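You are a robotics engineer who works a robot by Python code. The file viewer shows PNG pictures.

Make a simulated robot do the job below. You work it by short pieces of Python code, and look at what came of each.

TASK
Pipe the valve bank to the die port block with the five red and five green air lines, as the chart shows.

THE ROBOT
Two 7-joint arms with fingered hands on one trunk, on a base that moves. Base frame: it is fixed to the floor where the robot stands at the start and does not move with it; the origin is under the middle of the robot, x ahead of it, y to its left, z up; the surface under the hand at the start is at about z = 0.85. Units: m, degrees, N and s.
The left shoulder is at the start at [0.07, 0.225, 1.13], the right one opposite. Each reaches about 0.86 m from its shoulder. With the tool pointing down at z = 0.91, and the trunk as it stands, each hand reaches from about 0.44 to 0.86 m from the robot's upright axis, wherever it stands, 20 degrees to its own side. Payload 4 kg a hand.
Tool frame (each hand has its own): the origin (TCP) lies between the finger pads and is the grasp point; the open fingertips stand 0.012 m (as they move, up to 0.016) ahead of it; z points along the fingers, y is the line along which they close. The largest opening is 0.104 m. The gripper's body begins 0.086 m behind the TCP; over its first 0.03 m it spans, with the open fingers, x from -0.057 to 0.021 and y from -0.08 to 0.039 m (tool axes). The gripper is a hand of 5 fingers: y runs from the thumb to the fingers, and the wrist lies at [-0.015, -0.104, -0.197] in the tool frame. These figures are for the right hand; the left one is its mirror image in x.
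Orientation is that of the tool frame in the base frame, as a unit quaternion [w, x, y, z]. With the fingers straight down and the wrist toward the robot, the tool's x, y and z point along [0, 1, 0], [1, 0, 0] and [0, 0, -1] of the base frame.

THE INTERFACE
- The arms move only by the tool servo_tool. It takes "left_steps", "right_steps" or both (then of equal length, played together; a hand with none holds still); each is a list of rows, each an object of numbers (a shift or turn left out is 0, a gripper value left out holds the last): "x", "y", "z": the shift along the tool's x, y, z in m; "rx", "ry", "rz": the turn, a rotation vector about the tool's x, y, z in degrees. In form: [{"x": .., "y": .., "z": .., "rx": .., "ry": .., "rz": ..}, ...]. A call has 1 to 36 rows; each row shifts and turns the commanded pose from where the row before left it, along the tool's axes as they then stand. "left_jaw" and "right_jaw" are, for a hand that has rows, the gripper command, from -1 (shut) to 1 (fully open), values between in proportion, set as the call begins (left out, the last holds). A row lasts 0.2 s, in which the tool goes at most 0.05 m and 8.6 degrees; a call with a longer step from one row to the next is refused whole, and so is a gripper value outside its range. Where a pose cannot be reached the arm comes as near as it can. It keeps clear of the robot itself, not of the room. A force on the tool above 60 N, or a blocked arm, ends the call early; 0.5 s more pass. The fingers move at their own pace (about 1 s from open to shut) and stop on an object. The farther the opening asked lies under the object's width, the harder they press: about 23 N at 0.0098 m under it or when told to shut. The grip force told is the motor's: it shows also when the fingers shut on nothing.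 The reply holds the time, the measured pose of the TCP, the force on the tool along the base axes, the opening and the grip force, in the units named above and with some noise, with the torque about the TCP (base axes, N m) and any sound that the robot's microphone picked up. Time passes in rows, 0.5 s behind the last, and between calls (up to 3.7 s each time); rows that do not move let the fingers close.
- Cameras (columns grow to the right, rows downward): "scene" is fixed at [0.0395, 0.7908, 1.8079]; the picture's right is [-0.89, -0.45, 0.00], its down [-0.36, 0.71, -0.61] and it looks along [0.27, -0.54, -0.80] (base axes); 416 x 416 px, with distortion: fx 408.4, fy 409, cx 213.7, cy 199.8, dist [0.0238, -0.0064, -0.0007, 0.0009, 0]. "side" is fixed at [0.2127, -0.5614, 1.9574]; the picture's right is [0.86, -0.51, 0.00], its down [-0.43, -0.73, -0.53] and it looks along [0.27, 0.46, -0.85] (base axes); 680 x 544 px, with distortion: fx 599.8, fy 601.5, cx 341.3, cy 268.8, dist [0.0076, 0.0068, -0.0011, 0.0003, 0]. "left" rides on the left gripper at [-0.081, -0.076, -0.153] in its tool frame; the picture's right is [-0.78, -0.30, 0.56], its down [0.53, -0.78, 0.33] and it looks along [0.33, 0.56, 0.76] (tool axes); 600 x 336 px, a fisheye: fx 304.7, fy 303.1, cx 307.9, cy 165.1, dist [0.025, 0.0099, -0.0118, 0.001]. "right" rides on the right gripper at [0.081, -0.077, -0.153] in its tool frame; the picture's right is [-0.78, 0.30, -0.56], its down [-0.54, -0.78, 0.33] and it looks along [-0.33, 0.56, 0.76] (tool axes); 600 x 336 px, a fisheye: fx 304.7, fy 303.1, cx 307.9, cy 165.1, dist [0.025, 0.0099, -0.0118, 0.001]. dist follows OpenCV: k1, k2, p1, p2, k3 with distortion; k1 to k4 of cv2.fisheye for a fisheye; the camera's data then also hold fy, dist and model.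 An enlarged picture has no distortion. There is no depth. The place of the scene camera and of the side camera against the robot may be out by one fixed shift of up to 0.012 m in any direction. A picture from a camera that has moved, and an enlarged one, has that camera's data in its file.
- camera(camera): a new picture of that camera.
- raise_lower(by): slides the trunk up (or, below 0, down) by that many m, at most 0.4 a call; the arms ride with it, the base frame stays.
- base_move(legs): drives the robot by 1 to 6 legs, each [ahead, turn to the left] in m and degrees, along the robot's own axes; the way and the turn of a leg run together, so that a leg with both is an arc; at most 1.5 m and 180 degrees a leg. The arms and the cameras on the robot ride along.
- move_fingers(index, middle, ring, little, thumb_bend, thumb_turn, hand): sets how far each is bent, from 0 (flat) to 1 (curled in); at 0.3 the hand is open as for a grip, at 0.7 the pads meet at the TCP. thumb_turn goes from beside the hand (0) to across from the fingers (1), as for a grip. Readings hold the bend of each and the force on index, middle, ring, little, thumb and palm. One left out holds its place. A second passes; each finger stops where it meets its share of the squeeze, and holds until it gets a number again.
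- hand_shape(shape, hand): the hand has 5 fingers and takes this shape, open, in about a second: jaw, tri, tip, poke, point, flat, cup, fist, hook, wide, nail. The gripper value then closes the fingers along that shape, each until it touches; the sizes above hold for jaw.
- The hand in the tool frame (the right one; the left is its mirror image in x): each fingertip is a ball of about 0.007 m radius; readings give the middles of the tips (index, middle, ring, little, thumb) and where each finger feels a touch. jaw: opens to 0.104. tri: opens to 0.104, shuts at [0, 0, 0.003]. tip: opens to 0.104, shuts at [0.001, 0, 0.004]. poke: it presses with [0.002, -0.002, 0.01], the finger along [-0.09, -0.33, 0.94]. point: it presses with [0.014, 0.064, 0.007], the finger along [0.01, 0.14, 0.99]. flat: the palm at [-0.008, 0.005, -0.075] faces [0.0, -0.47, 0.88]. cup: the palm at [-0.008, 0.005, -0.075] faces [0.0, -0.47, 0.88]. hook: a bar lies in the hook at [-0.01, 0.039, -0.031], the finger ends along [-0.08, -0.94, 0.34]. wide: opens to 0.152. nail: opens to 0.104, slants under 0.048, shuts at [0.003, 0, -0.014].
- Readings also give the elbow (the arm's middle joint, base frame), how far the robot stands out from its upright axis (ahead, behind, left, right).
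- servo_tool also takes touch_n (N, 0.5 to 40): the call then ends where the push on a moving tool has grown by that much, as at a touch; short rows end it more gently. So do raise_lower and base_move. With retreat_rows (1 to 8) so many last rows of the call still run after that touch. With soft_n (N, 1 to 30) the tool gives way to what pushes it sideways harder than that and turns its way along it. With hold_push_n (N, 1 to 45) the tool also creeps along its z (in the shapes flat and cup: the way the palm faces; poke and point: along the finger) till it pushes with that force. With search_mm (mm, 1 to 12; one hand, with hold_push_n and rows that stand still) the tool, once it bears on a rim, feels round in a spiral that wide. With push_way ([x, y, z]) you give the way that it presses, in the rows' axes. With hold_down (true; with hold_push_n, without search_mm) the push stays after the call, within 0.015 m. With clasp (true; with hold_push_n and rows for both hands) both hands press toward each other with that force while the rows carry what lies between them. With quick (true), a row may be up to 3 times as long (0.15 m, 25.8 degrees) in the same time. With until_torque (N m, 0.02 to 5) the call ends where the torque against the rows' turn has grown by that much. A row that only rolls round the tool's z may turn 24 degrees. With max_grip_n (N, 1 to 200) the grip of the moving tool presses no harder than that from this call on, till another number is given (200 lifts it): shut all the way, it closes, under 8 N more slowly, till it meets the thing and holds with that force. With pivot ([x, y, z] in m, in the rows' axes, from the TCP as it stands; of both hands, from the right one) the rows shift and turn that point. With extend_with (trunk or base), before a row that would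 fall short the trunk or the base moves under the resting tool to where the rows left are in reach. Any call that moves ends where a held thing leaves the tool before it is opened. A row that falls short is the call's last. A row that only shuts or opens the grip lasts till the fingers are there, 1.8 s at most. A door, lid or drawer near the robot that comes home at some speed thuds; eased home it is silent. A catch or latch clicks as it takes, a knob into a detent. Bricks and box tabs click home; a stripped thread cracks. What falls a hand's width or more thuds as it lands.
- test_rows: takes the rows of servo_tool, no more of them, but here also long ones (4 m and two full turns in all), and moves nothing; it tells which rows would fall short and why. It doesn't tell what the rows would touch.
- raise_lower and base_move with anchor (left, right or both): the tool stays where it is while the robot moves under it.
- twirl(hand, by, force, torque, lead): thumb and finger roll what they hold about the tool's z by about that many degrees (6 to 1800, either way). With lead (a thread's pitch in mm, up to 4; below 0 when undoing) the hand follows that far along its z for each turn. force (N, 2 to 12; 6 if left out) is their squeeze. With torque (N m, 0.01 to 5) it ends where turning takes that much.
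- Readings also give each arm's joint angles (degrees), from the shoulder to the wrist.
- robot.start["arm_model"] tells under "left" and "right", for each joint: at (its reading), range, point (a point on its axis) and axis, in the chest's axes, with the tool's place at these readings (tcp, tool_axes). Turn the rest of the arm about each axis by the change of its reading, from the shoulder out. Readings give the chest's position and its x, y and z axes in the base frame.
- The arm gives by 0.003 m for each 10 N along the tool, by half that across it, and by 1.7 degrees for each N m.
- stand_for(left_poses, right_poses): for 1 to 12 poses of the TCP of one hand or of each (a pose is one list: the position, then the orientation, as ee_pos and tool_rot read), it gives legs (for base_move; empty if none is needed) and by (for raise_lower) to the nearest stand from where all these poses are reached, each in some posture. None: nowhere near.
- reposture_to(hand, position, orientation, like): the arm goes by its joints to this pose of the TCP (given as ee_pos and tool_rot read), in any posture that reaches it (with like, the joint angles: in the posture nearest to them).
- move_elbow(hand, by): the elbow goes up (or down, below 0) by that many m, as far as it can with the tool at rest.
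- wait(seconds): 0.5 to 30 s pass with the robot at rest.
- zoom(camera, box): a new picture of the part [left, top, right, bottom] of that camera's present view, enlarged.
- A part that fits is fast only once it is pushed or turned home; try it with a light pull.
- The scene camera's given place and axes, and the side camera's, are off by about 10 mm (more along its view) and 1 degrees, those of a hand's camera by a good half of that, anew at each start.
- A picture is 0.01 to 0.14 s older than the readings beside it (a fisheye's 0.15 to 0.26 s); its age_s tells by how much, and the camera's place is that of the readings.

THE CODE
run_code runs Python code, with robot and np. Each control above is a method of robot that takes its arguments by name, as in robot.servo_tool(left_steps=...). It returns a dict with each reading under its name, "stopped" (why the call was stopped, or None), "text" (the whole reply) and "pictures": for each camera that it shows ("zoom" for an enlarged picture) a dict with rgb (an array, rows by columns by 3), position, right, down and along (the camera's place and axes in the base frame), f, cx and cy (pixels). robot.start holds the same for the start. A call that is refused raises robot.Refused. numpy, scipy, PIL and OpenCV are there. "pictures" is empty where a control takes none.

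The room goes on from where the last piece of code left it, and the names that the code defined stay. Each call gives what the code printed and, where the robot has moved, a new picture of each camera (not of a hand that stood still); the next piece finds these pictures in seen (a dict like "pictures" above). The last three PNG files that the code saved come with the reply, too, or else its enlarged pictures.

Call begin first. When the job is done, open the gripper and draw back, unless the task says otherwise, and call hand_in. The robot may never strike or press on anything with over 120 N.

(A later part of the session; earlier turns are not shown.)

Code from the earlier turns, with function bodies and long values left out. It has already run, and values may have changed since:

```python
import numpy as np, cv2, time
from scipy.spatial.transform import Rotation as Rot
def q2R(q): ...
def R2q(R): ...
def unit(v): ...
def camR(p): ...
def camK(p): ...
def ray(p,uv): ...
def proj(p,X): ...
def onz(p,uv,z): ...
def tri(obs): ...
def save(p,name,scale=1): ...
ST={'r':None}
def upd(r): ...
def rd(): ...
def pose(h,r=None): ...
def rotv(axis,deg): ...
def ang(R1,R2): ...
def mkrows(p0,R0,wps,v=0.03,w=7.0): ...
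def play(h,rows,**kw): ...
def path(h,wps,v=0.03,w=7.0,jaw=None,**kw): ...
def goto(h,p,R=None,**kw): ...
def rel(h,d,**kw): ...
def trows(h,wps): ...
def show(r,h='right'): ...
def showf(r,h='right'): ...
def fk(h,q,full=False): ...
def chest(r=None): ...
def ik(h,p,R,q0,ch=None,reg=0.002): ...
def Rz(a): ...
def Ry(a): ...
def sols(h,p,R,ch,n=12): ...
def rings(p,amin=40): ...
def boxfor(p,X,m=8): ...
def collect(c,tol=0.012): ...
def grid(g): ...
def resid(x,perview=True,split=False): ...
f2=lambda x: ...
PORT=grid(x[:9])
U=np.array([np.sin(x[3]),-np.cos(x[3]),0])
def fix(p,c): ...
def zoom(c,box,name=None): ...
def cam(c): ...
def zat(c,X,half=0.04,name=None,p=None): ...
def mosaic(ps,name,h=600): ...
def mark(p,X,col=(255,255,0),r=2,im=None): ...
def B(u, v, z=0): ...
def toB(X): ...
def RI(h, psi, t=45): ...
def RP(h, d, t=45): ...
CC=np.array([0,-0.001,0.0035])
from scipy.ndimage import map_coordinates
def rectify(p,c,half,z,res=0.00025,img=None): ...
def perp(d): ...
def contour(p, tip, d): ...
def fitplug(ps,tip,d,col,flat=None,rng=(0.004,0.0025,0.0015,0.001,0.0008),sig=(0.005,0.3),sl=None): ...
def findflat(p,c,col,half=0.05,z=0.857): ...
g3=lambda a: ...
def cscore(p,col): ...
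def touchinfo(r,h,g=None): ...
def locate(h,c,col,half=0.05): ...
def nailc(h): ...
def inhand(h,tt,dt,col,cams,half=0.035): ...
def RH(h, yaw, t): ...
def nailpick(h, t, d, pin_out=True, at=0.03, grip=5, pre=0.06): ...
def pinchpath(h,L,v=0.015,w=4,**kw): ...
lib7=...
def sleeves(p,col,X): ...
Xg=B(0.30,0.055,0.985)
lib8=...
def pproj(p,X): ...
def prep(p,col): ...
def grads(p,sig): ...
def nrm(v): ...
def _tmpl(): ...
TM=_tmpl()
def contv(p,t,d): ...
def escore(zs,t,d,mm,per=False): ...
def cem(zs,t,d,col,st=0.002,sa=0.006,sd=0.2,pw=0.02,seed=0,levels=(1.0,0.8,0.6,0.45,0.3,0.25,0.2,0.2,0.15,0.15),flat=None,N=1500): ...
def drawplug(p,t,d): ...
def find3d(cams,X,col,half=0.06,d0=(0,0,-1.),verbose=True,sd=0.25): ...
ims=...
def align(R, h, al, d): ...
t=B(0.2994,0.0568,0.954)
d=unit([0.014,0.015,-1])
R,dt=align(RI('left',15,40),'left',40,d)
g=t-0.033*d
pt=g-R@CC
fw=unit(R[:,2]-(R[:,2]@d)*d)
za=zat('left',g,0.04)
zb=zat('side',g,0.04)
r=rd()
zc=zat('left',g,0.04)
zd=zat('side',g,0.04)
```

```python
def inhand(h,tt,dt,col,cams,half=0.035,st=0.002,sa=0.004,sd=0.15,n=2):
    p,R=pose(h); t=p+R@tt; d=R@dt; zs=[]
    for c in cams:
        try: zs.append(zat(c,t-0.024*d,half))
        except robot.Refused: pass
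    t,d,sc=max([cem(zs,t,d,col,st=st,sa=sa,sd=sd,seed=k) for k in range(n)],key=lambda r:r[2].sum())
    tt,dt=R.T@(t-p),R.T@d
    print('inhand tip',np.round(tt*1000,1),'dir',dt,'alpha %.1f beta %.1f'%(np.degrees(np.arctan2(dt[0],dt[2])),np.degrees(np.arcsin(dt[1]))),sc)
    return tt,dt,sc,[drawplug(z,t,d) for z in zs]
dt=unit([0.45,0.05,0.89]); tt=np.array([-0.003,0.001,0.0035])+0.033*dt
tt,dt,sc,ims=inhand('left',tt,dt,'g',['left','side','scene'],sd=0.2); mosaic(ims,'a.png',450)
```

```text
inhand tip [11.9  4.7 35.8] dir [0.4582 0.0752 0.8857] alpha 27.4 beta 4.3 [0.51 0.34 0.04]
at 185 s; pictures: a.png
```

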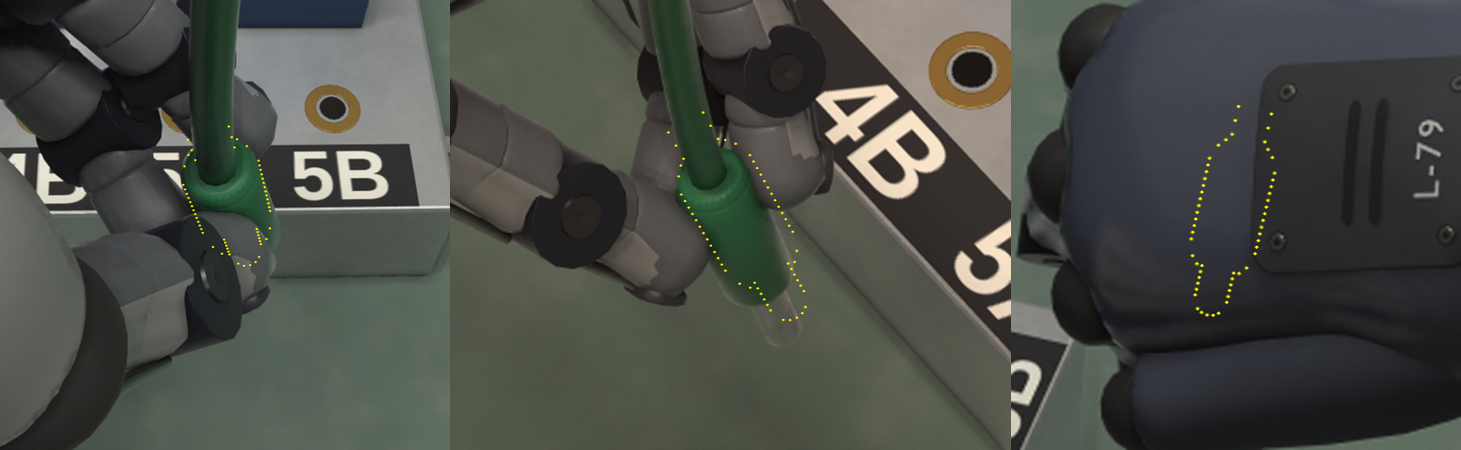

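```python
r=upd(robot.servo_tool(left_steps=[{}]*5,left_jaw=-0.3)); rd(); rd()
t=B(0.2994,0.0568,0.954); d=unit([0.014,0.015,-1])
R,dt=align(RI('left',15,25),'left',25,d); g=t-0.033*d; pt=g-R@CC
r=path('left',[(pt,R)],v=0.012); r=rd(); show(r,'left'); touchinfo(r,'left')
za=zat('left',g,0.04); zb=zat('side',g,0.04)
r=upd(robot.servo_tool(left_steps=[{}]*10,left_jaw=-1,max_grip_n=4)); r=rd(); touchinfo(r,'left')
r=upd(robot.servo_tool(left_steps=[{}]*5,left_jaw=-1,max_grip_n=9)); r=rd(); touchinfo(r,'left'); touchinfo(r,'right'); print(r['left_bend'])
zc=zat('left',g,0.04); zd=zat('side',g,0.04)
mosaic([za,zb,zc,zd],'a.png',420)
```

```text
None pos [0.4015, -0.0896, 0.9888] q [0.186, 0.528, 0.821, -0.109] F [0.0, 1.2, -0.1] w 0.0364 gf 0.0 J [61.0, 4.7, -68.1, 84.2, 18.2, -83.9, 100.1] elb [0.1434, 0.233, 1.0969]
  w 0.0364 gf 0.0 
  w 0.0039 gf 3.4  idx f=2.9 c=[-9.5  5.4  5.5] n=[ 4.1 -2.3 -3.1]; thb f=3.4 c=[  0.9 -13.5   3. ] n=[-0.4  5.8  0.1];
  w 0.0029 gf 7.6  idx f=6.0 c=[-9.5  5.4  5.5] n=[ 3.5 -2.  -1.5]; mid f=2.2 c=[9.3 6.5 3.4] n=[-5.6 -4.   3.6]; thb f=6.1 c=[  1.1 -12.1   3.1] n=[-1.   4.9  0. ];
  w 0.0073 gf 5.1  idx f=4.0 c=[  4.1   9.2 -14.3] n=[ 0.1 -4.1  0.7]; thb f=3.7 c=[  3.7 -12.7 -14.3] n=[-0.6  6.3  1.4];
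[0.69, 0.71, 1.0, 1.0, 0.67, 1.0]
at 196 s; pictures: scene, left, side, a.png
```

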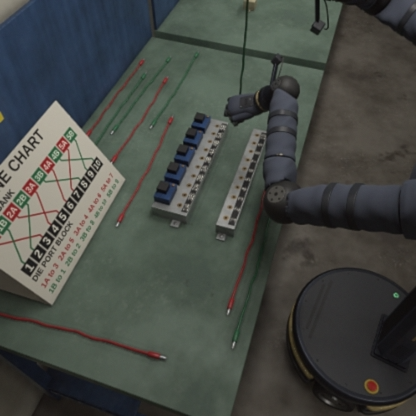

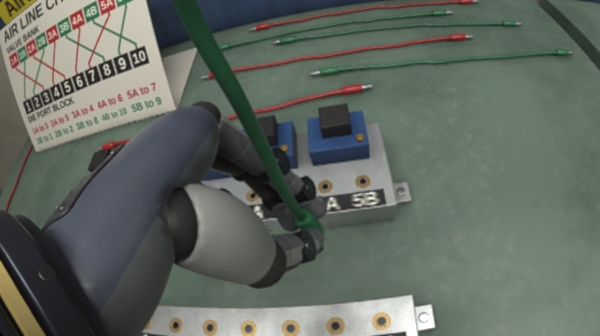

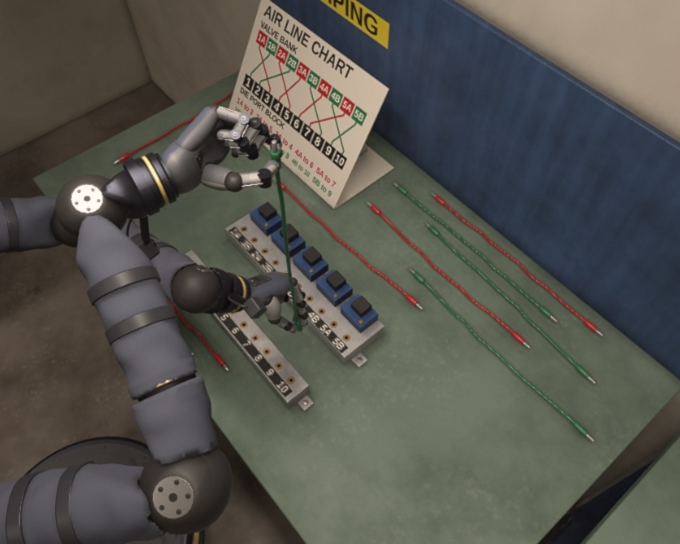

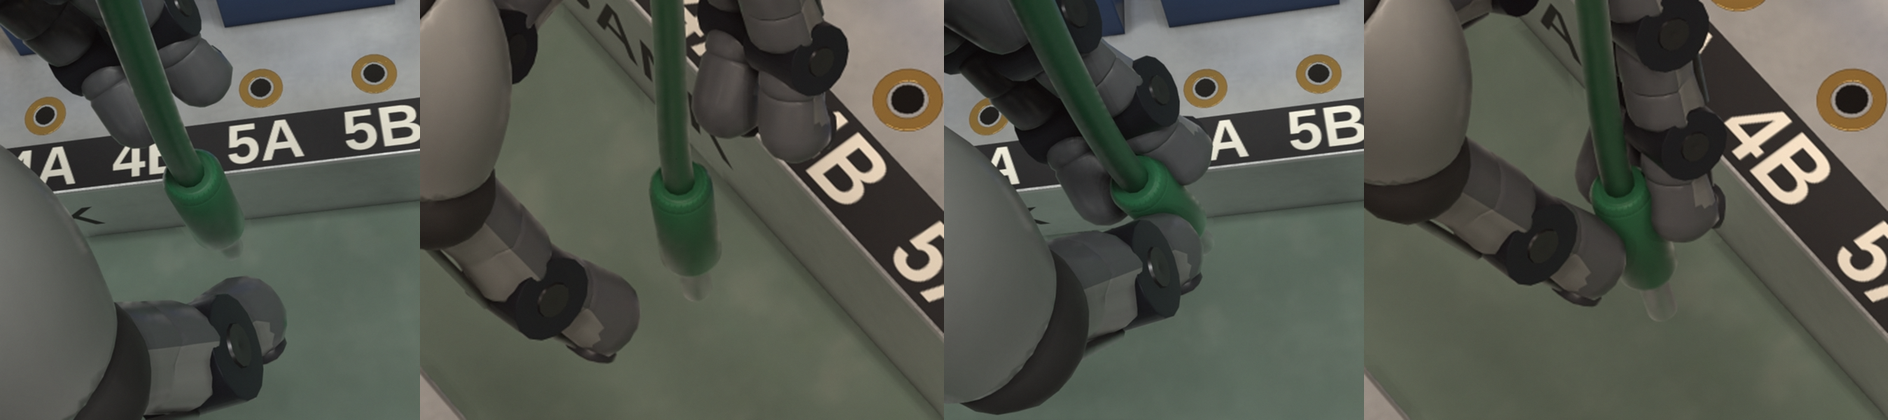

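```python
lib9=r'''
from scipy.optimize import minimize
def elastica(th0,end=None,Lg=0.09,mp=0.1,N=20,L=0.395,th=None,thend=None):
    # planar hose from the grip point of plug A (angle th0 from vertical, toward +s); returns points up to grip point of plug B
    ds=L/N; e0=0.012
    def pts(a):
        A=np.r_[th0,a]; ln=np.r_[e0,np.full(N,ds),e0]
        return np.vstack([[0,0],np.cumsum(np.c_[np.sin(A),np.cos(A)]*ln[:,None],0)])
    def E(a):
        P=pts(a); A=np.r_[th0,a]; e=Lg**3*0.5*np.sum(np.diff(A)**2)/ds+ds*np.sum((P[1:-2,1]+P[2:-1,1])/2)+mp*P[-1,1]
        if end is not None: e+=300*np.sum((P[-1]-end)**2)
        if thend is not None: e+=1.0*(a[-1]-thend)**2
        return e*100
    a0=np.linspace(th0,2.5,N+1) if th is None else th
    s=minimize(E,a0,method='L-BFGS-B',options=dict(maxiter=2000,maxfun=200000)); return pts(s.x),s.x
'''
open('lib9.py','w').write(lib9); exec(lib9)
for Lg in (0.07,0.09,0.11,0.13):
    for t0 in (0,25):
        P,a_=elastica(np.radians(t0),Lg=Lg); print(Lg,t0,P[-1],'top',P[:,1].max().round(3),'ang',np.degrees(a_[-1]).round())
for e in [(0.1,0.39),(0.2,0.33),(0.27,0.23),(0.3,0.12),(0.28,0.0),(0.24,-0.1),(0.2,-0.17)]:
    P,a_=elastica(np.radians(15),np.array(e)); print(e,'ang',np.degrees(a_[-1]).round(),P[:,1].max().round(3))
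```

```text
0.07 0 [ 0.0529 -0.3618] top 0.015 ang 180.0
0.07 25 [ 0.0527 -0.3721] top 0.011 ang 180.0
0.09 0 [ 0.0827 -0.3349] top 0.023 ang 180.0
0.09 25 [ 0.081  -0.3518] top 0.015 ang 180.0
0.11 0 [ 0.1192 -0.3033] top 0.031 ang 179.0
0.11 25 [ 0.1155 -0.3277] top 0.02 ang 179.0
0.13 0 [ 0.1639 -0.2656] top 0.04 ang 174.0
0.13 25 [ 0.1573 -0.2991] top 0.025 ang 176.0
(0.1, 0.39) ang 28.0 0.39
(0.2, 0.33) ang -0.0 0.33
(0.27, 0.23) ang 4.0 0.23
(0.3, 0.12) ang 9.0 0.12
(0.28, 0.0) ang 151.0 0.135
(0.24, -0.1) ang 207.0 0.072
(0.2, -0.17) ang 219.0 0.046
at 196 s; pictures: none, as the robot has not moved
```

```python
lib10=r'''
def segrows(p,R,p1,R1,n):
    rv=Rot.from_matrix(R.T@R1).as_rotvec(); rows=[]; Rk=R
    for k in range(n):
        s=Rk.T@((np.array(p1)-p)/n); d=np.degrees(rv/n)
        rows.append(dict(x=float(s[0]),y=float(s[1]),z=float(s[2]),rx=float(d[0]),ry=float(d[1]),rz=float(d[2]))); Rk=Rk@Rot.from_rotvec(rv/n).as_matrix()
    return rows
def dualrows(WL,WR,v=0.02,w=5):
    cur={h:pose(h) for h in('left','right')}; rows={'left':[],'right':[]}
    for a,b in zip(WL,WR):
        tg={'left':a,'right':b}
        n=int(max(1,*[np.ceil(max(np.linalg.norm(tg[h][0]-cur[h][0])/v,ang(tg[h][1],cur[h][1])/w)) for h in tg]))
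        for h in tg: rows[h]+=segrows(*cur[h],*tg[h],n); cur[h]=(np.array(tg[h][0]),tg[h][1])
    return rows
def dual(WL,WR,v=0.02,w=5,**kw):
    rows=dualrows(WL,WR,v,w)
    for i in range(0,len(rows['left']),36):
        r=upd(robot.servo_tool(left_steps=rows['left'][i:i+36],right_steps=rows['right'][i:i+36],**kw))
        if r['stopped']: print('STOP:',r['stopped']); break
    for h,W in(('left',WL),('right',WR)):
        p,R=pose(h); e=np.linalg.norm(p-W[-1][0])*1000; a=ang(R,W[-1][1])
        if e>4 or a>2: print('  %s off target by %.1f mm %.1f deg'%(h,e,a))
    return r
def dtest(WL,WR):
    rows=dualrows(WL,WR,0.3,60); return robot.test_rows(left_steps=rows['left'],right_steps=rows['right'])['text']
def iktrack(h,W,ch=None,q=None,verbose=True):
    ch=ch or chest(); q=np.array(ST['r'][h+'_joint angles'] if q is None else q,float); out=[]
    for p,R in W:
        q,e=ik(h,p,R,q,ch); pts=[ch[0]+ch[1]@x for x in fk(h,q,True)[2]]; out.append((q,e,pts))
        if verbose: print('  ',h[0],np.round(q).astype(int),'e %.2f'%e,'elb',np.round(pts[3],2),'wr',np.round(pts[5],2))
    return out
def at(g,R,c=None): return (np.array(g)-R@(CC if c is None else c),R)
'''
open('lib10.py','w').write(lib10); exec(lib10)
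cN=nailc('right')
WL=[at(B(u,v,z),RH('left',yw,tl)) for u,v,z,yw,tl in [(0.22,0.05,1.05,110,-10),(0.12,0.05,1.15,100,25),(0.08,0.05,1.27,85,65),(0.09,0.08,1.37,65,95),(0.10,0.10,1.42,50,110)]]
WR=[at(B(u,v,z),RH('right',yw,tl),cN) for u,v,z,yw,tl in [(0.38,0.05,1.41,-45,85),(0.42,0.05,1.37,-55,75),(0.44,0.05,1.27,-65,55),(0.37,0.05,1.14,-75,20),(0.25,0.05,1.05,-80,-15)]]
print([round(np.linalg.norm(a[0]-b[0]),3) for a,b in zip(WL,WR)])
iktrack('left',WL); iktrack('right',WR); print(dtest(WL,WR))
for P in (PORT[1],PORT[6],PORT[9]):
  for ch in [chest(),(np.array([-0.22,0,1.38]),np.eye(3)),(np.array([-0.12,0,1.40]),Rz(-15))]:
    iktrack('left',[at(P+[0,0,0.017],RI('left',85,25))],ch,[40,10,-50,80,-10,-100,130])
```

```text
[np.float64(0.398), np.float64(0.379), np.float64(0.37), np.float64(0.375), np.float64(0.413)]
   l [ 70  11 -65  92  31 -99  86] e 0.00 elb [0.16 0.27 1.15] wr [ 0.27 -0.    1.25]
   l [  93   14  -79   88   48 -115   61] e 0.00 elb [0.18 0.28 1.27] wr [ 0.28 -0.    1.34]
   l [ 118    8 -104   89   55 -115   35] e 0.00 elb [0.14 0.25 1.4 ] wr [ 0.24 -0.04  1.37]
   l [ 130    9 -116   98   39 -101   16] e 0.00 elb [0.11 0.26 1.46] wr [ 0.21 -0.02  1.37]
   l [ 136   15 -123  105   23  -87   13] e 0.00 elb [0.08 0.29 1.48] wr [0.21 0.03 1.37]
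   r [ 97  31 -62 105  20 -89 -25] e 0.00 elb [ 0.14 -0.38  1.29] wr [ 0.21 -0.12  1.44]
   r [ 94  31 -61 102  21 -97 -19] e 0.00 elb [ 0.14 -0.38  1.28] wr [ 0.23 -0.13  1.44]
   r [  84   31  -57   99   24 -102   -5] e 0.00 elb [ 0.14 -0.38  1.23] wr [ 0.27 -0.15  1.39]
   r [  68   25  -46   96   32 -101   20] e 0.00 elb [ 0.14 -0.35  1.15] wr [ 0.3  -0.15  1.32]
   r [ 50  16 -37  96  36 -86  39] e 0.00 elb [ 0.11 -0.31  1.06] wr [ 0.3  -0.13  1.22]
every row is in reach
left fingertips at the last pose, as now bent (base frame): [[0.42, 0.111, 1.414], [0.415, 0.105, 1.43], [0.363, 0.058, 1.421], [0.356, 0.053, 1.431], [0.403, 0.118, 1.422]]
right fingertips at the last pose, as now bent (base frame): [[0.399, -0.04, 1.05], [0.391, -0.065, 1.088], [0.392, -0.083, 1.091], [0.393, -0.096, 1.092], [0.377, -0.045, 1.051]]
   l [  18   -5  -28  101  -44 -115  110] e 0.00 elb [-0.03  0.19  0.95] wr [0.21 0.05 1.08]
   l [  25   11  -52   84  -15 -108  144] e 0.00 elb [-0.    0.27  1.09] wr [0.21 0.05 1.08]
   l [   1   24  -42  108  -20 -115  154] e 0.00 elb [0.05 0.31 1.09] wr [0.21 0.05 1.08]
   l [  68   -9  -92   63   41 -115  172] e 0.58 elb [0.15 0.15 1.13] wr [ 0.25 -0.14  1.08]
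   l [  39  -21  -55   40  -17 -101  154] e 0.00 elb [0.05 0.09 1.15] wr [ 0.24 -0.14  1.08]
   l [  14   -7  -43   78  -34 -115  152] e 0.00 elb [0.08 0.12 1.09] wr [ 0.24 -0.14  1.08]
   l [  68  -23  -90   47   38 -106  169] e 3.45 elb [0.13 0.08 1.14] wr [ 0.24 -0.21  1.09]
   l [ 54 -23 -90  37  25 -91 169] e 5.56 elb [0.09 0.08 1.21] wr [ 0.23 -0.18  1.11]
   l [  33  -22  -53   43  -18 -109  167] e 0.00 elb [0.14 0.02 1.16] wr [ 0.26 -0.25  1.08]
at 196 s; pictures: scene, side
```

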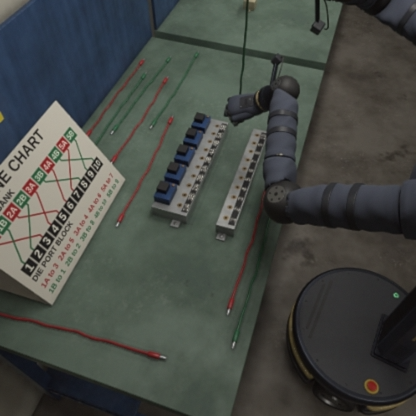

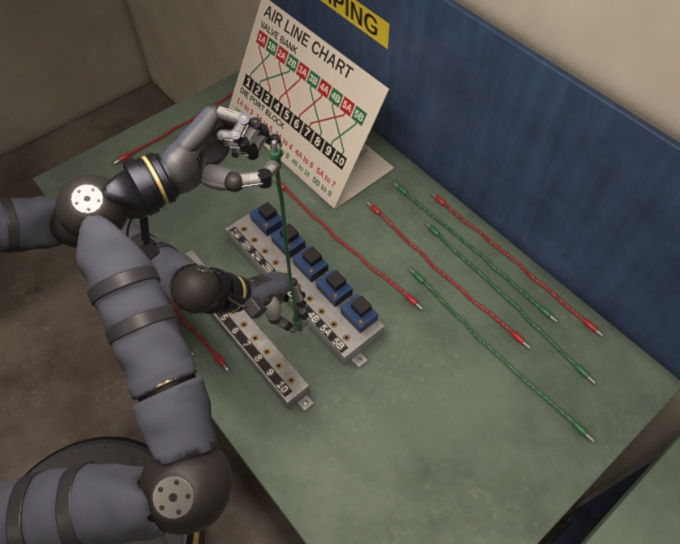

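```python
def body(h,p,R,pts=None):
    m=1 if h=='right' else -1
    S=[([0,0,-0.01],0.025),([-0.015*m,0,-0.06],0.05),([-0.015*m,-0.035,-0.11],0.05),([-0.015*m,-0.07,-0.15],0.045),([-0.015*m,-0.104,-0.197],0.05),([0.086*m,-0.086,-0.165],0.03)]
    out=[(p+R@np.array(c),r_) for c,r_ in S]
    if pts is not None: out+=[(pts[3]+(pts[5]-pts[3])*s,0.05) for s in (0,0.25,0.5,0.75)]
    return out
def clearance(WL,WR,ch=None,verbose=True,ql=None,qr=None):
    A=iktrack('left',WL,ch,ql,verbose=False); Bq=iktrack('right',WR,ch,qr,verbose=False)
    for a,b,wl,wr in zip(A,Bq,WL,WR):
        c=min(np.linalg.norm(x-y)-r1-r2 for x,r1 in body('left',*wl,a[2]) for y,r2 in body('right',*wr,b[2]))
        print('gap %.3f dist %.3f'%(c,np.linalg.norm(wl[0]-wr[0])),'L',np.round(a[0]).astype(int),'%.1f'%a[1],'R',np.round(b[0]).astype(int),'%.1f'%b[1])
r=upd(robot.raise_lower(by=0.11)); print(r['chest position']); touchinfo(r,'left'); touchinfo(r,'right')
WL=[at(B(u,v,z),RH('left',yw,tl)) for u,v,z,yw,tl in [(0.22,0.08,1.08,100,-15),(0.12,0.10,1.15,70,15),(0.07,0.12,1.27,45,55),(0.08,0.12,1.37,35,90),(0.10,0.12,1.42,30,110),(0.10,0.12,1.42,30,110)]]
WR=[at(B(u,v,z),RH('right',yw,tl),cN) for u,v,z,yw,tl in [(0.38,0.08,1.44,-25,85),(0.42,0.10,1.37,-15,80),(0.43,0.10,1.27,-15,70),(0.37,0.10,1.14,-35,40),(0.28,0.08,1.07,-55,10),(0.20,0.06,1.02,-65,-20)]]
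clearance(WL,WR); print(dtest(WL,WR))
```

```text
[-0.2191, -0.0005, 1.3597]
  w 0.0029 gf 6.8  idx f=5.6 c=[-9.5  5.4  5.5] n=[ 2.8 -1.8 -1.5]; mid f=2.8 c=[8.3 5.2 3.4] n=[-4.7 -2.2  2.2]; thb f=5.7 c=[  0.3 -12.3   2.6] n=[-0.3  5.6  0.6];
  w 0.0073 gf 5.5  idx f=4.0 c=[  4.1   9.2 -14.3] n=[-0.2 -4.3 -0.1]; thb f=3.6 c=[  3.7 -12.7 -14.3] n=[0.  5.4 0.8];
gap 0.113 dist 0.397 L [ 63  17 -68  87  32 -77  78] 0.0 R [ 85  43 -62 110  25 -61 -27] 0.0
gap 0.175 dist 0.374 L [ 77  27 -74  92  44 -81  37] 0.0 R [ 80  52 -65 105  37 -38 -36] 0.0
gap 0.218 dist 0.362 L [ 90  35 -83 108  31 -80  10] 0.0 R [ 72  53 -68 102  39 -34 -34] 0.0
gap 0.192 dist 0.379 L [ 96  37 -92 116   5 -77   1] 0.0 R [ 67  37 -69  93  37 -57  -9] 0.0
gap 0.113 dist 0.407 L [ 97  37 -97 115 -15 -71  -1] 0.0 R [ 61  24 -64  84  43 -65  16] 0.0
gap 0.101 dist 0.428 L [ 97  37 -97 115 -15 -71  -1] 0.0 R [ 50  19 -57  78  53 -55  26] 0.0
every row is in reach
left fingertips at the last pose, as now bent (base frame): [[0.439, 0.112, 1.414], [0.431, 0.109, 1.429], [0.366, 0.082, 1.422], [0.358, 0.08, 1.431], [0.425, 0.126, 1.422]]
right fingertips at the last pose, as now bent (base frame): [[0.399, 0.015, 1.021], [0.399, -0.015, 1.057], [0.405, -0.031, 1.058], [0.41, -0.044, 1.059], [0.38, 0.004, 1.022]]
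at 198 s; pictures: scene, right, left, side
```

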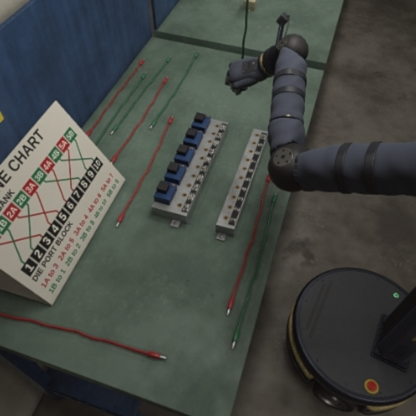

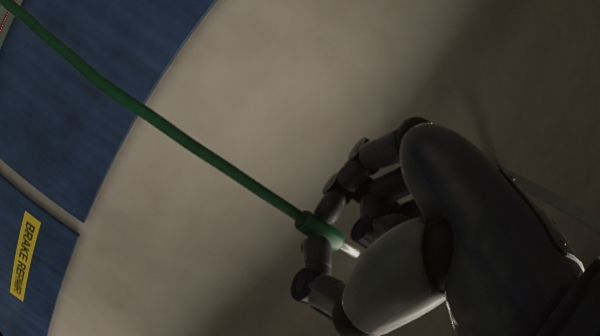

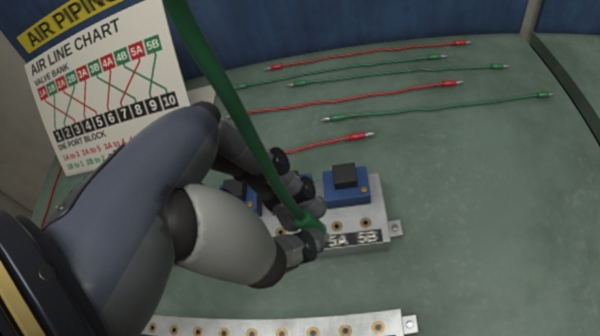

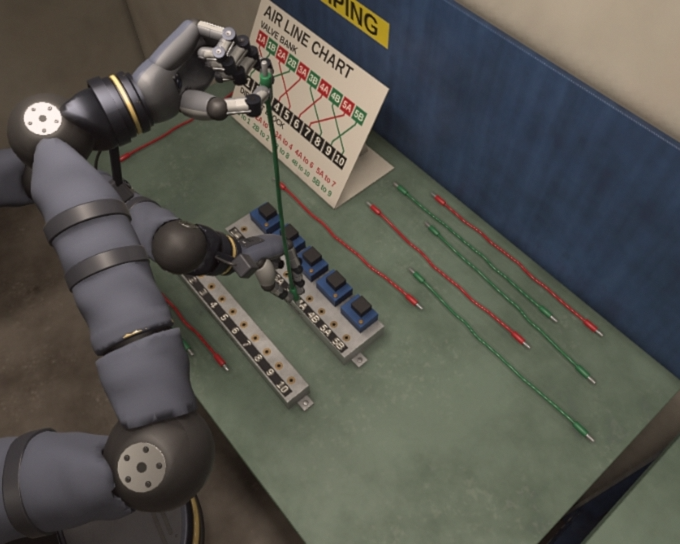

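```python
r=dual(WL[:2],WR[:2],v=0.018,w=4.5); touchinfo(r,'left'); touchinfo(r,'right'); a1=cam('side')
if not r['stopped']:
    r=dual(WL[2:3],WR[2:3],v=0.018,w=4.5); touchinfo(r,'left'); touchinfo(r,'right')
r=rd(); print(r['left_mean force'],r['right_mean force']); save(a1,'a.png')
```

```text
w 0.0029 gf 6.0  idx f=5.9 c=[-9.4  4.5  4.8] n=[ 4.  -1.4 -1.2]; mid f=4.1 c=[8.1 6.5 2.7] n=[-4.  -3.2  3.9]; thb f=6.3 c=[  1.9 -12.8   2.9] n=[-0.6  5.5  0.4];
  w 0.0073 gf 4.7  idx f=3.9 c=[  4.1   9.2 -14.3] n=[-1.  -5.1  2. ]; thb f=3.9 c=[  3.7 -12.7 -14.3] n=[-0.9  6.   1.3];
  w 0.0018 gf 6.0  idx f=5.1 c=[-9.5  4.7  4. ] n=[ 3.6 -1.  -1.1]; mid f=2.6 c=[9.7 5.3 3.4] n=[-4.9 -2.3  1.7]; thb f=5.7 c=[  1.4 -11.8   3.4] n=[-0.6  5.7 -0.5];
  w 0.0072 gf 5.2  idx f=3.9 c=[  4.1   9.2 -14.3] n=[-0.1 -5.8  1.8]; thb f=4.0 c=[  3.7 -12.7 -14.3] n=[-1.5  5.5  1.6];
[0.37, 0.25, -0.19] [0.08, -0.16, 0.18]
at 206 s; pictures: scene, right, left, side, a.png
```

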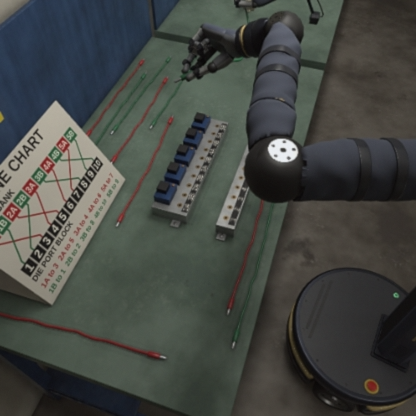

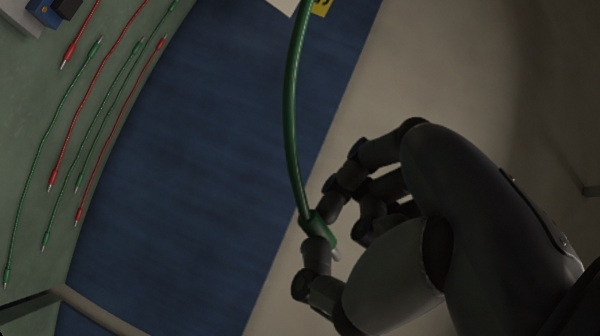

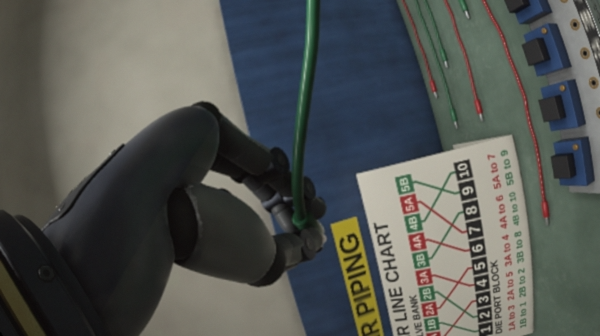

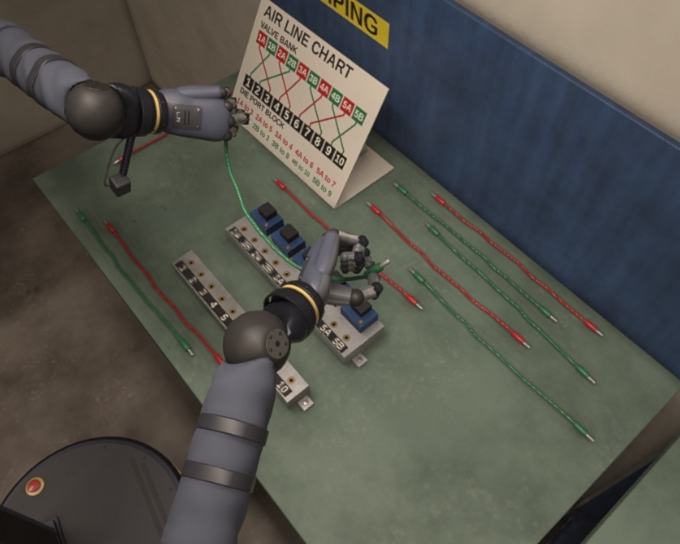

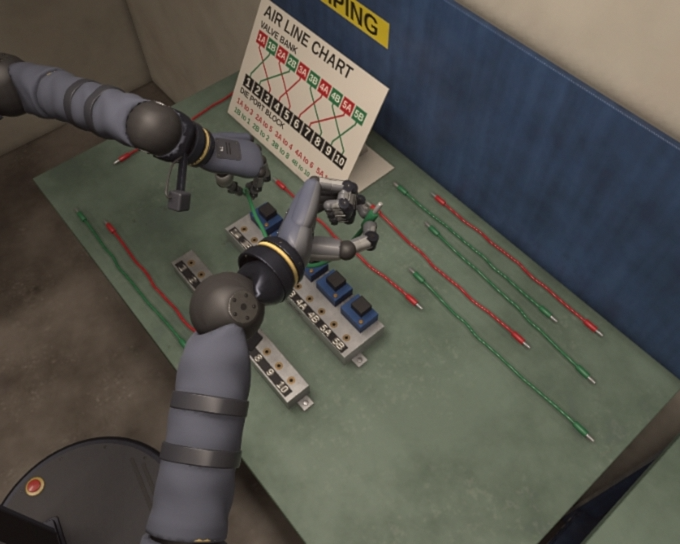

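```python
WL=[at(B(u,v,z),RH('left',yw,tl)) for u,v,z,yw,tl in [(0.08,0.12,1.37,35,90),(0.10,0.12,1.42,30,110),(0.10,0.12,1.42,30,110)]]
WR=[at(B(u,v,z),RH('right',yw,tl),cN) for u,v,z,yw,tl in [(0.37,0.10,1.15,-45,30),(0.29,0.08,1.08,-65,-5),(0.21,0.07,1.04,-75,-35)]]
r=dual(WL,WR,v=0.018,w=4.5); touchinfo(r,'left'); touchinfo(r,'right'); rd(); a1=cam('side'); a2=cam('right')
r=upd(robot.servo_tool(right_steps=[{}]*5,right_jaw=-0.2))
p,R=pose('right'); r=goto('right',p-0.05*R[:,2]+0.03*U,R); r=upd(robot.hand_shape(shape='tri',hand='right')); r=rd(); touchinfo(r,'left'); show(r)
mosaic([a1,a2],'a.png',400)
```

```text
STOP: stopped in row 17 (right hand): the held thing left the tool; the commanded pose is now the measured one
  left off target by 33.5 mm 12.8 deg
  right off target by 166.0 mm 56.1 deg
  w 0.0013 gf 6.9  idx f=5.6 c=[-8.3  3.4  4.3] n=[ 1.   0.9 -1.5]; mid f=5.1 c=[9.1 5.7 3.4] n=[-4.6 -3.7  2.5]; thb f=4.4 c=[ -0.2 -11.4   2.7] n=[0.3 6.6 0.4];
  w 0.0 gf 2.9 
  w 0.0013 gf 6.1  idx f=6.0 c=[-8.3  3.   4.3] n=[ 1.1  1.4 -2.1]; mid f=5.2 c=[9.4 3.7 1.9] n=[-5.2 -1.8  2.7]; thb f=4.7 c=[ -0.2 -11.4   2.7] n=[0.  6.5 0.4];
None pos [0.446, -0.1472, 1.1597] q [0.138, 0.438, 0.886, -0.055] F [-0.3, -1.3, 0.1] w 0.1031 gf 0.1 J [66.8, 32.1, -57.7, 88.8, 48.2, -71.8, 4.6] elb [0.1202, -0.388, 1.2631]
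at 220 s; pictures: scene, right, left, side, a.png
```

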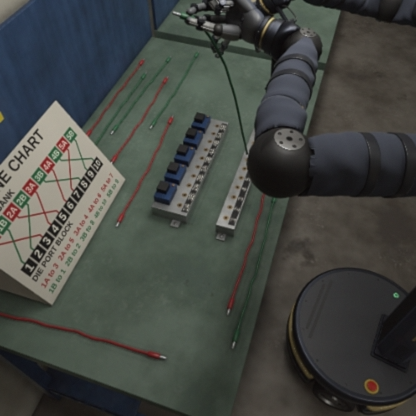

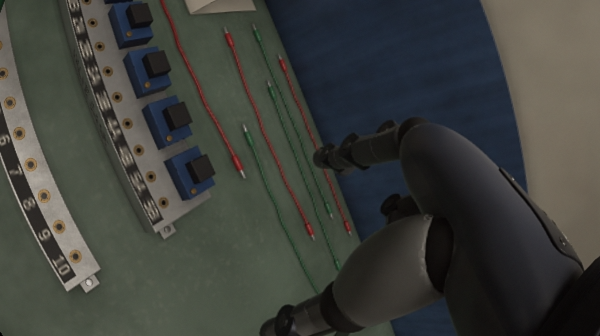

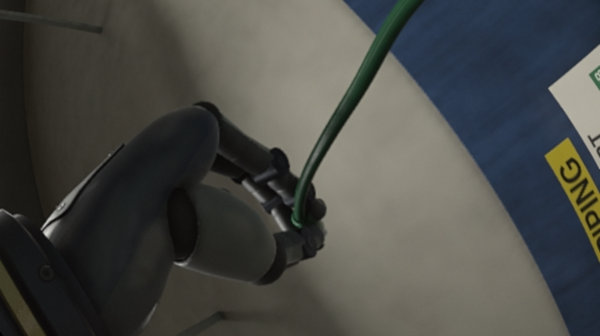

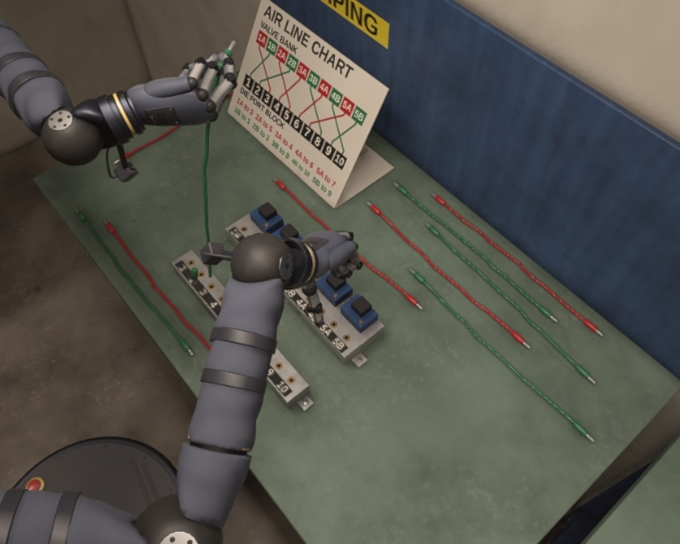

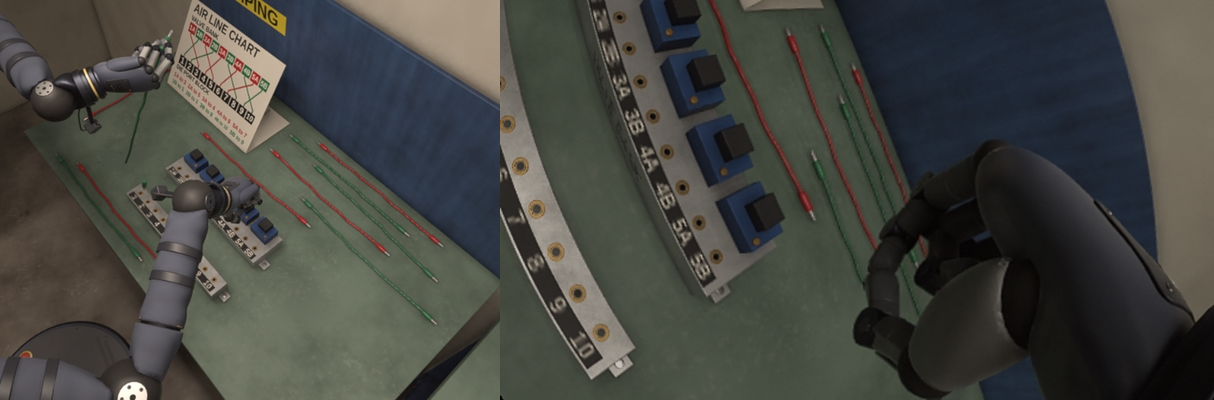

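```python
r=goto('right',B(0.36,0.03,1.06),RI('right',15,25),jaw=-0.3)
r=upd(robot.wait(seconds=3)); touchinfo(r,'left'); show(r,'left')
a1=zat('side',B(0.08,0.05,0.97),0.12); a2=zat('right',B(0.08,0.05,0.97),0.12); a3=zat('side',pose('left')[0],0.05)
mosaic([a1,a2,a3],'a.png',500)
```

```text
w 0.0013 gf 6.4  idx f=6.1 c=[-8.3  3.   4.3] n=[ 0.9  1.3 -2.8]; mid f=5.3 c=[9.4 3.7 1.9] n=[-4.7 -1.8  2.6]; thb f=4.6 c=[ -0.2 -11.4   2.7] n=[-0.4  6.3  0.3];
None pos [0.4267, 0.1253, 1.3873] q [-0.212, 0.63, 0.192, 0.722] F [-0.3, 0.0, -0.3] w 0.0013 gf 6.4 J [96.5, 36.6, -95.7, 116.0, -3.7, -75.7, 1.6] elb [0.1271, 0.407, 1.3941]
at 229 s; pictures: scene, right, side, a.png
```

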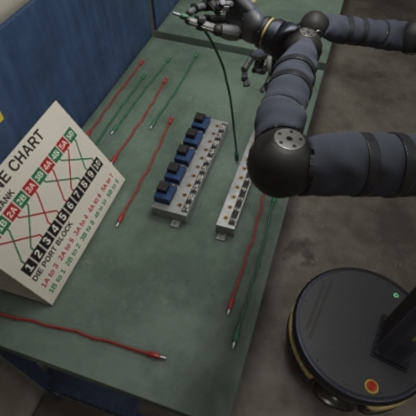

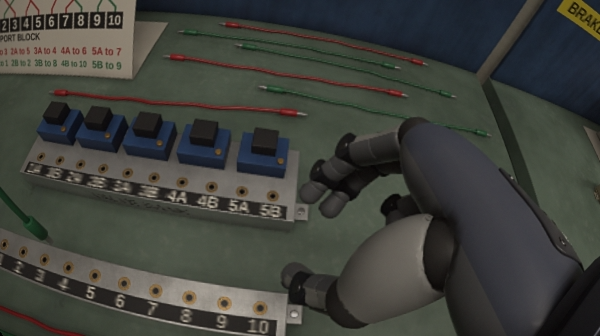

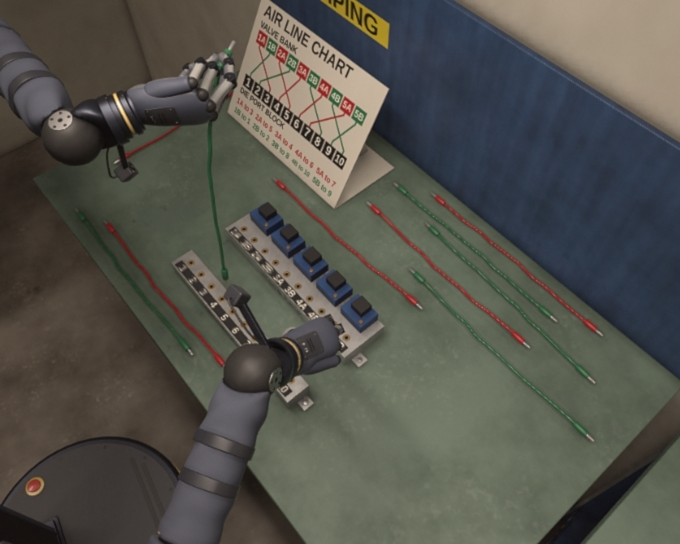

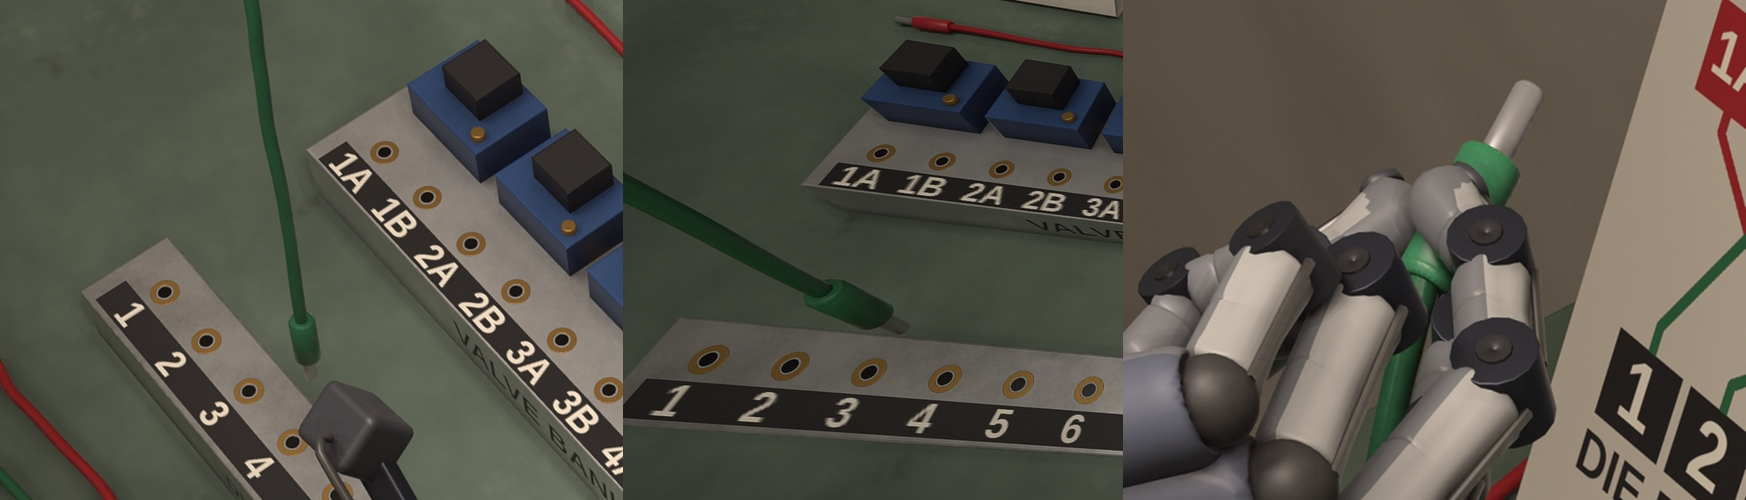

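```python
dt=unit([0.45,0.05,0.89]); tt=np.array([-0.002,0.001,0.0035])+0.033*dt
ttL,dtL,sc,ims=inhand('left',tt,dt,'g',['left','side','scene'],st=0.003,sd=0.2); mosaic(ims,'a.png',450)
for k in range(5):
    r=upd(robot.wait(seconds=0.8)); z=zat('right',B(0.11,0.02,0.99),0.08); S=sleeves(z,'g',B(0.11,0.02,0.99)); print(r['time_s'],[toB(onz(z,s,0.99)) for s in S])
```

```text
inhand tip [ 7.6  2.3 36.3] dir [0.2208 0.056  0.9737] alpha 12.8 beta 3.2 [0.3  0.33 0.49]
229.9 [array([0.1451, 0.1236, 0.99  ]), array([0.0438, 0.045 , 0.99  ]), array([0.1266, 0.0159, 0.99  ])]
230.7 [array([0.1451, 0.1236, 0.99  ]), array([0.0438, 0.0454, 0.99  ]), array([0.1268, 0.0163, 0.99  ])]
231.5 [array([0.1451, 0.1235, 0.99  ]), array([0.0433, 0.0457, 0.99  ]), array([0.1274, 0.0163, 0.99  ])]
232.3 [array([0.1452, 0.1236, 0.99  ]), array([0.0429, 0.046 , 0.99  ]), array([0.1273, 0.0164, 0.99  ])]
233.1 [array([0.1451, 0.1236, 0.99  ]), array([0.0428, 0.0461, 0.99  ]), array([0.1274, 0.0165, 0.99  ])]
at 233 s; pictures: scene, side, a.png
```

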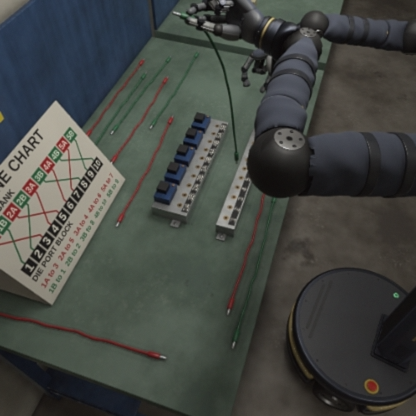

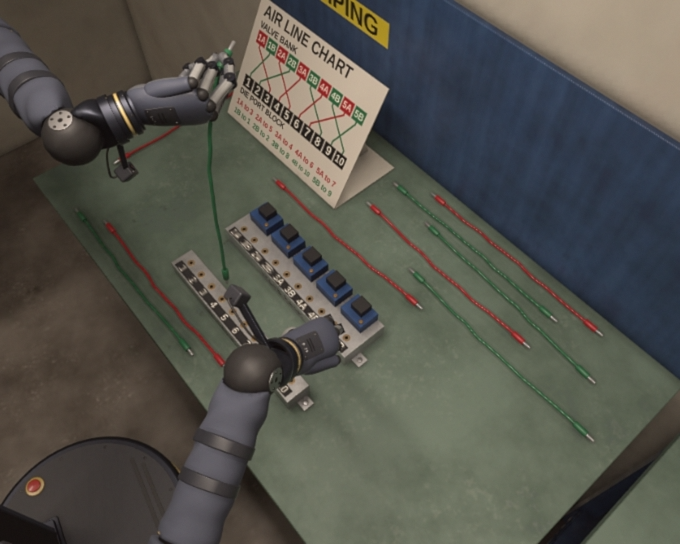

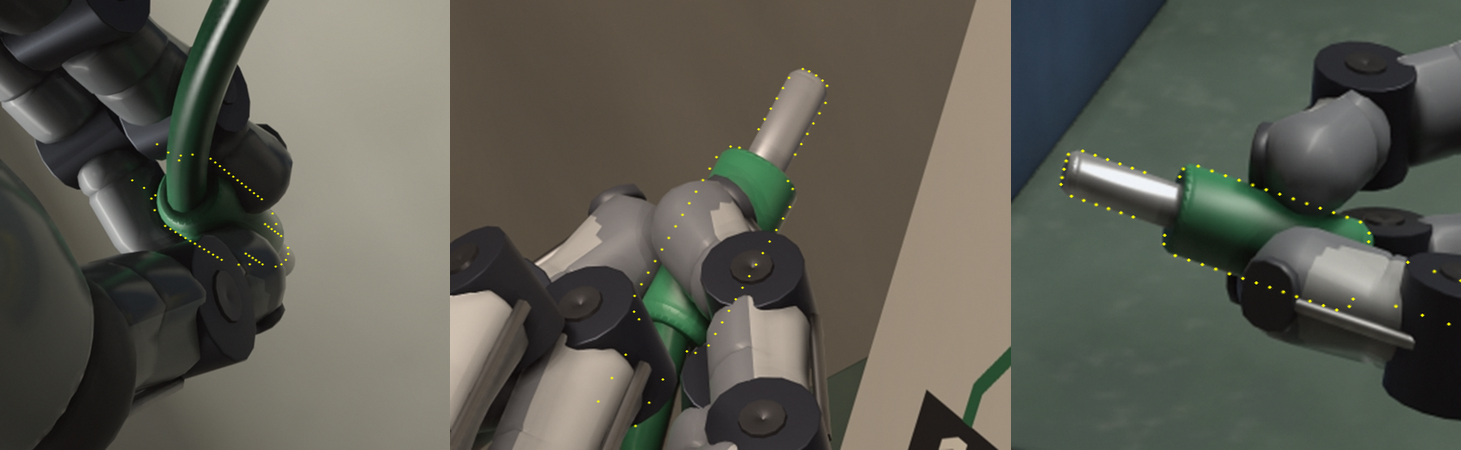

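```python
r=goto('right',B(0.26,0.05,0.98),RI('right',10,55)); rd(); r=rd()
t,d,sc,ims=find3d(['right','side','scene'],B(0.125,0.02,0.99),'g'); mosaic(ims,'a.png',450); touchinfo(r,'left')
```

```text
plug [0.1353 0.0132 0.9644] dir [-0.0719 -0.0285 -0.997 ] score [0.54 0.5  0.46]
  w 0.0013 gf 6.3  idx f=6.1 c=[-8.3  3.   4.3] n=[ 1.9  0.5 -1.7]; mid f=5.3 c=[9.4 3.7 1.9] n=[-4.8 -2.1  3.7]; thb f=4.6 c=[ -0.2 -11.4   2.7] n=[-0.2  6.7 -0.3];
at 236 s; pictures: scene, right, side, a.png
```

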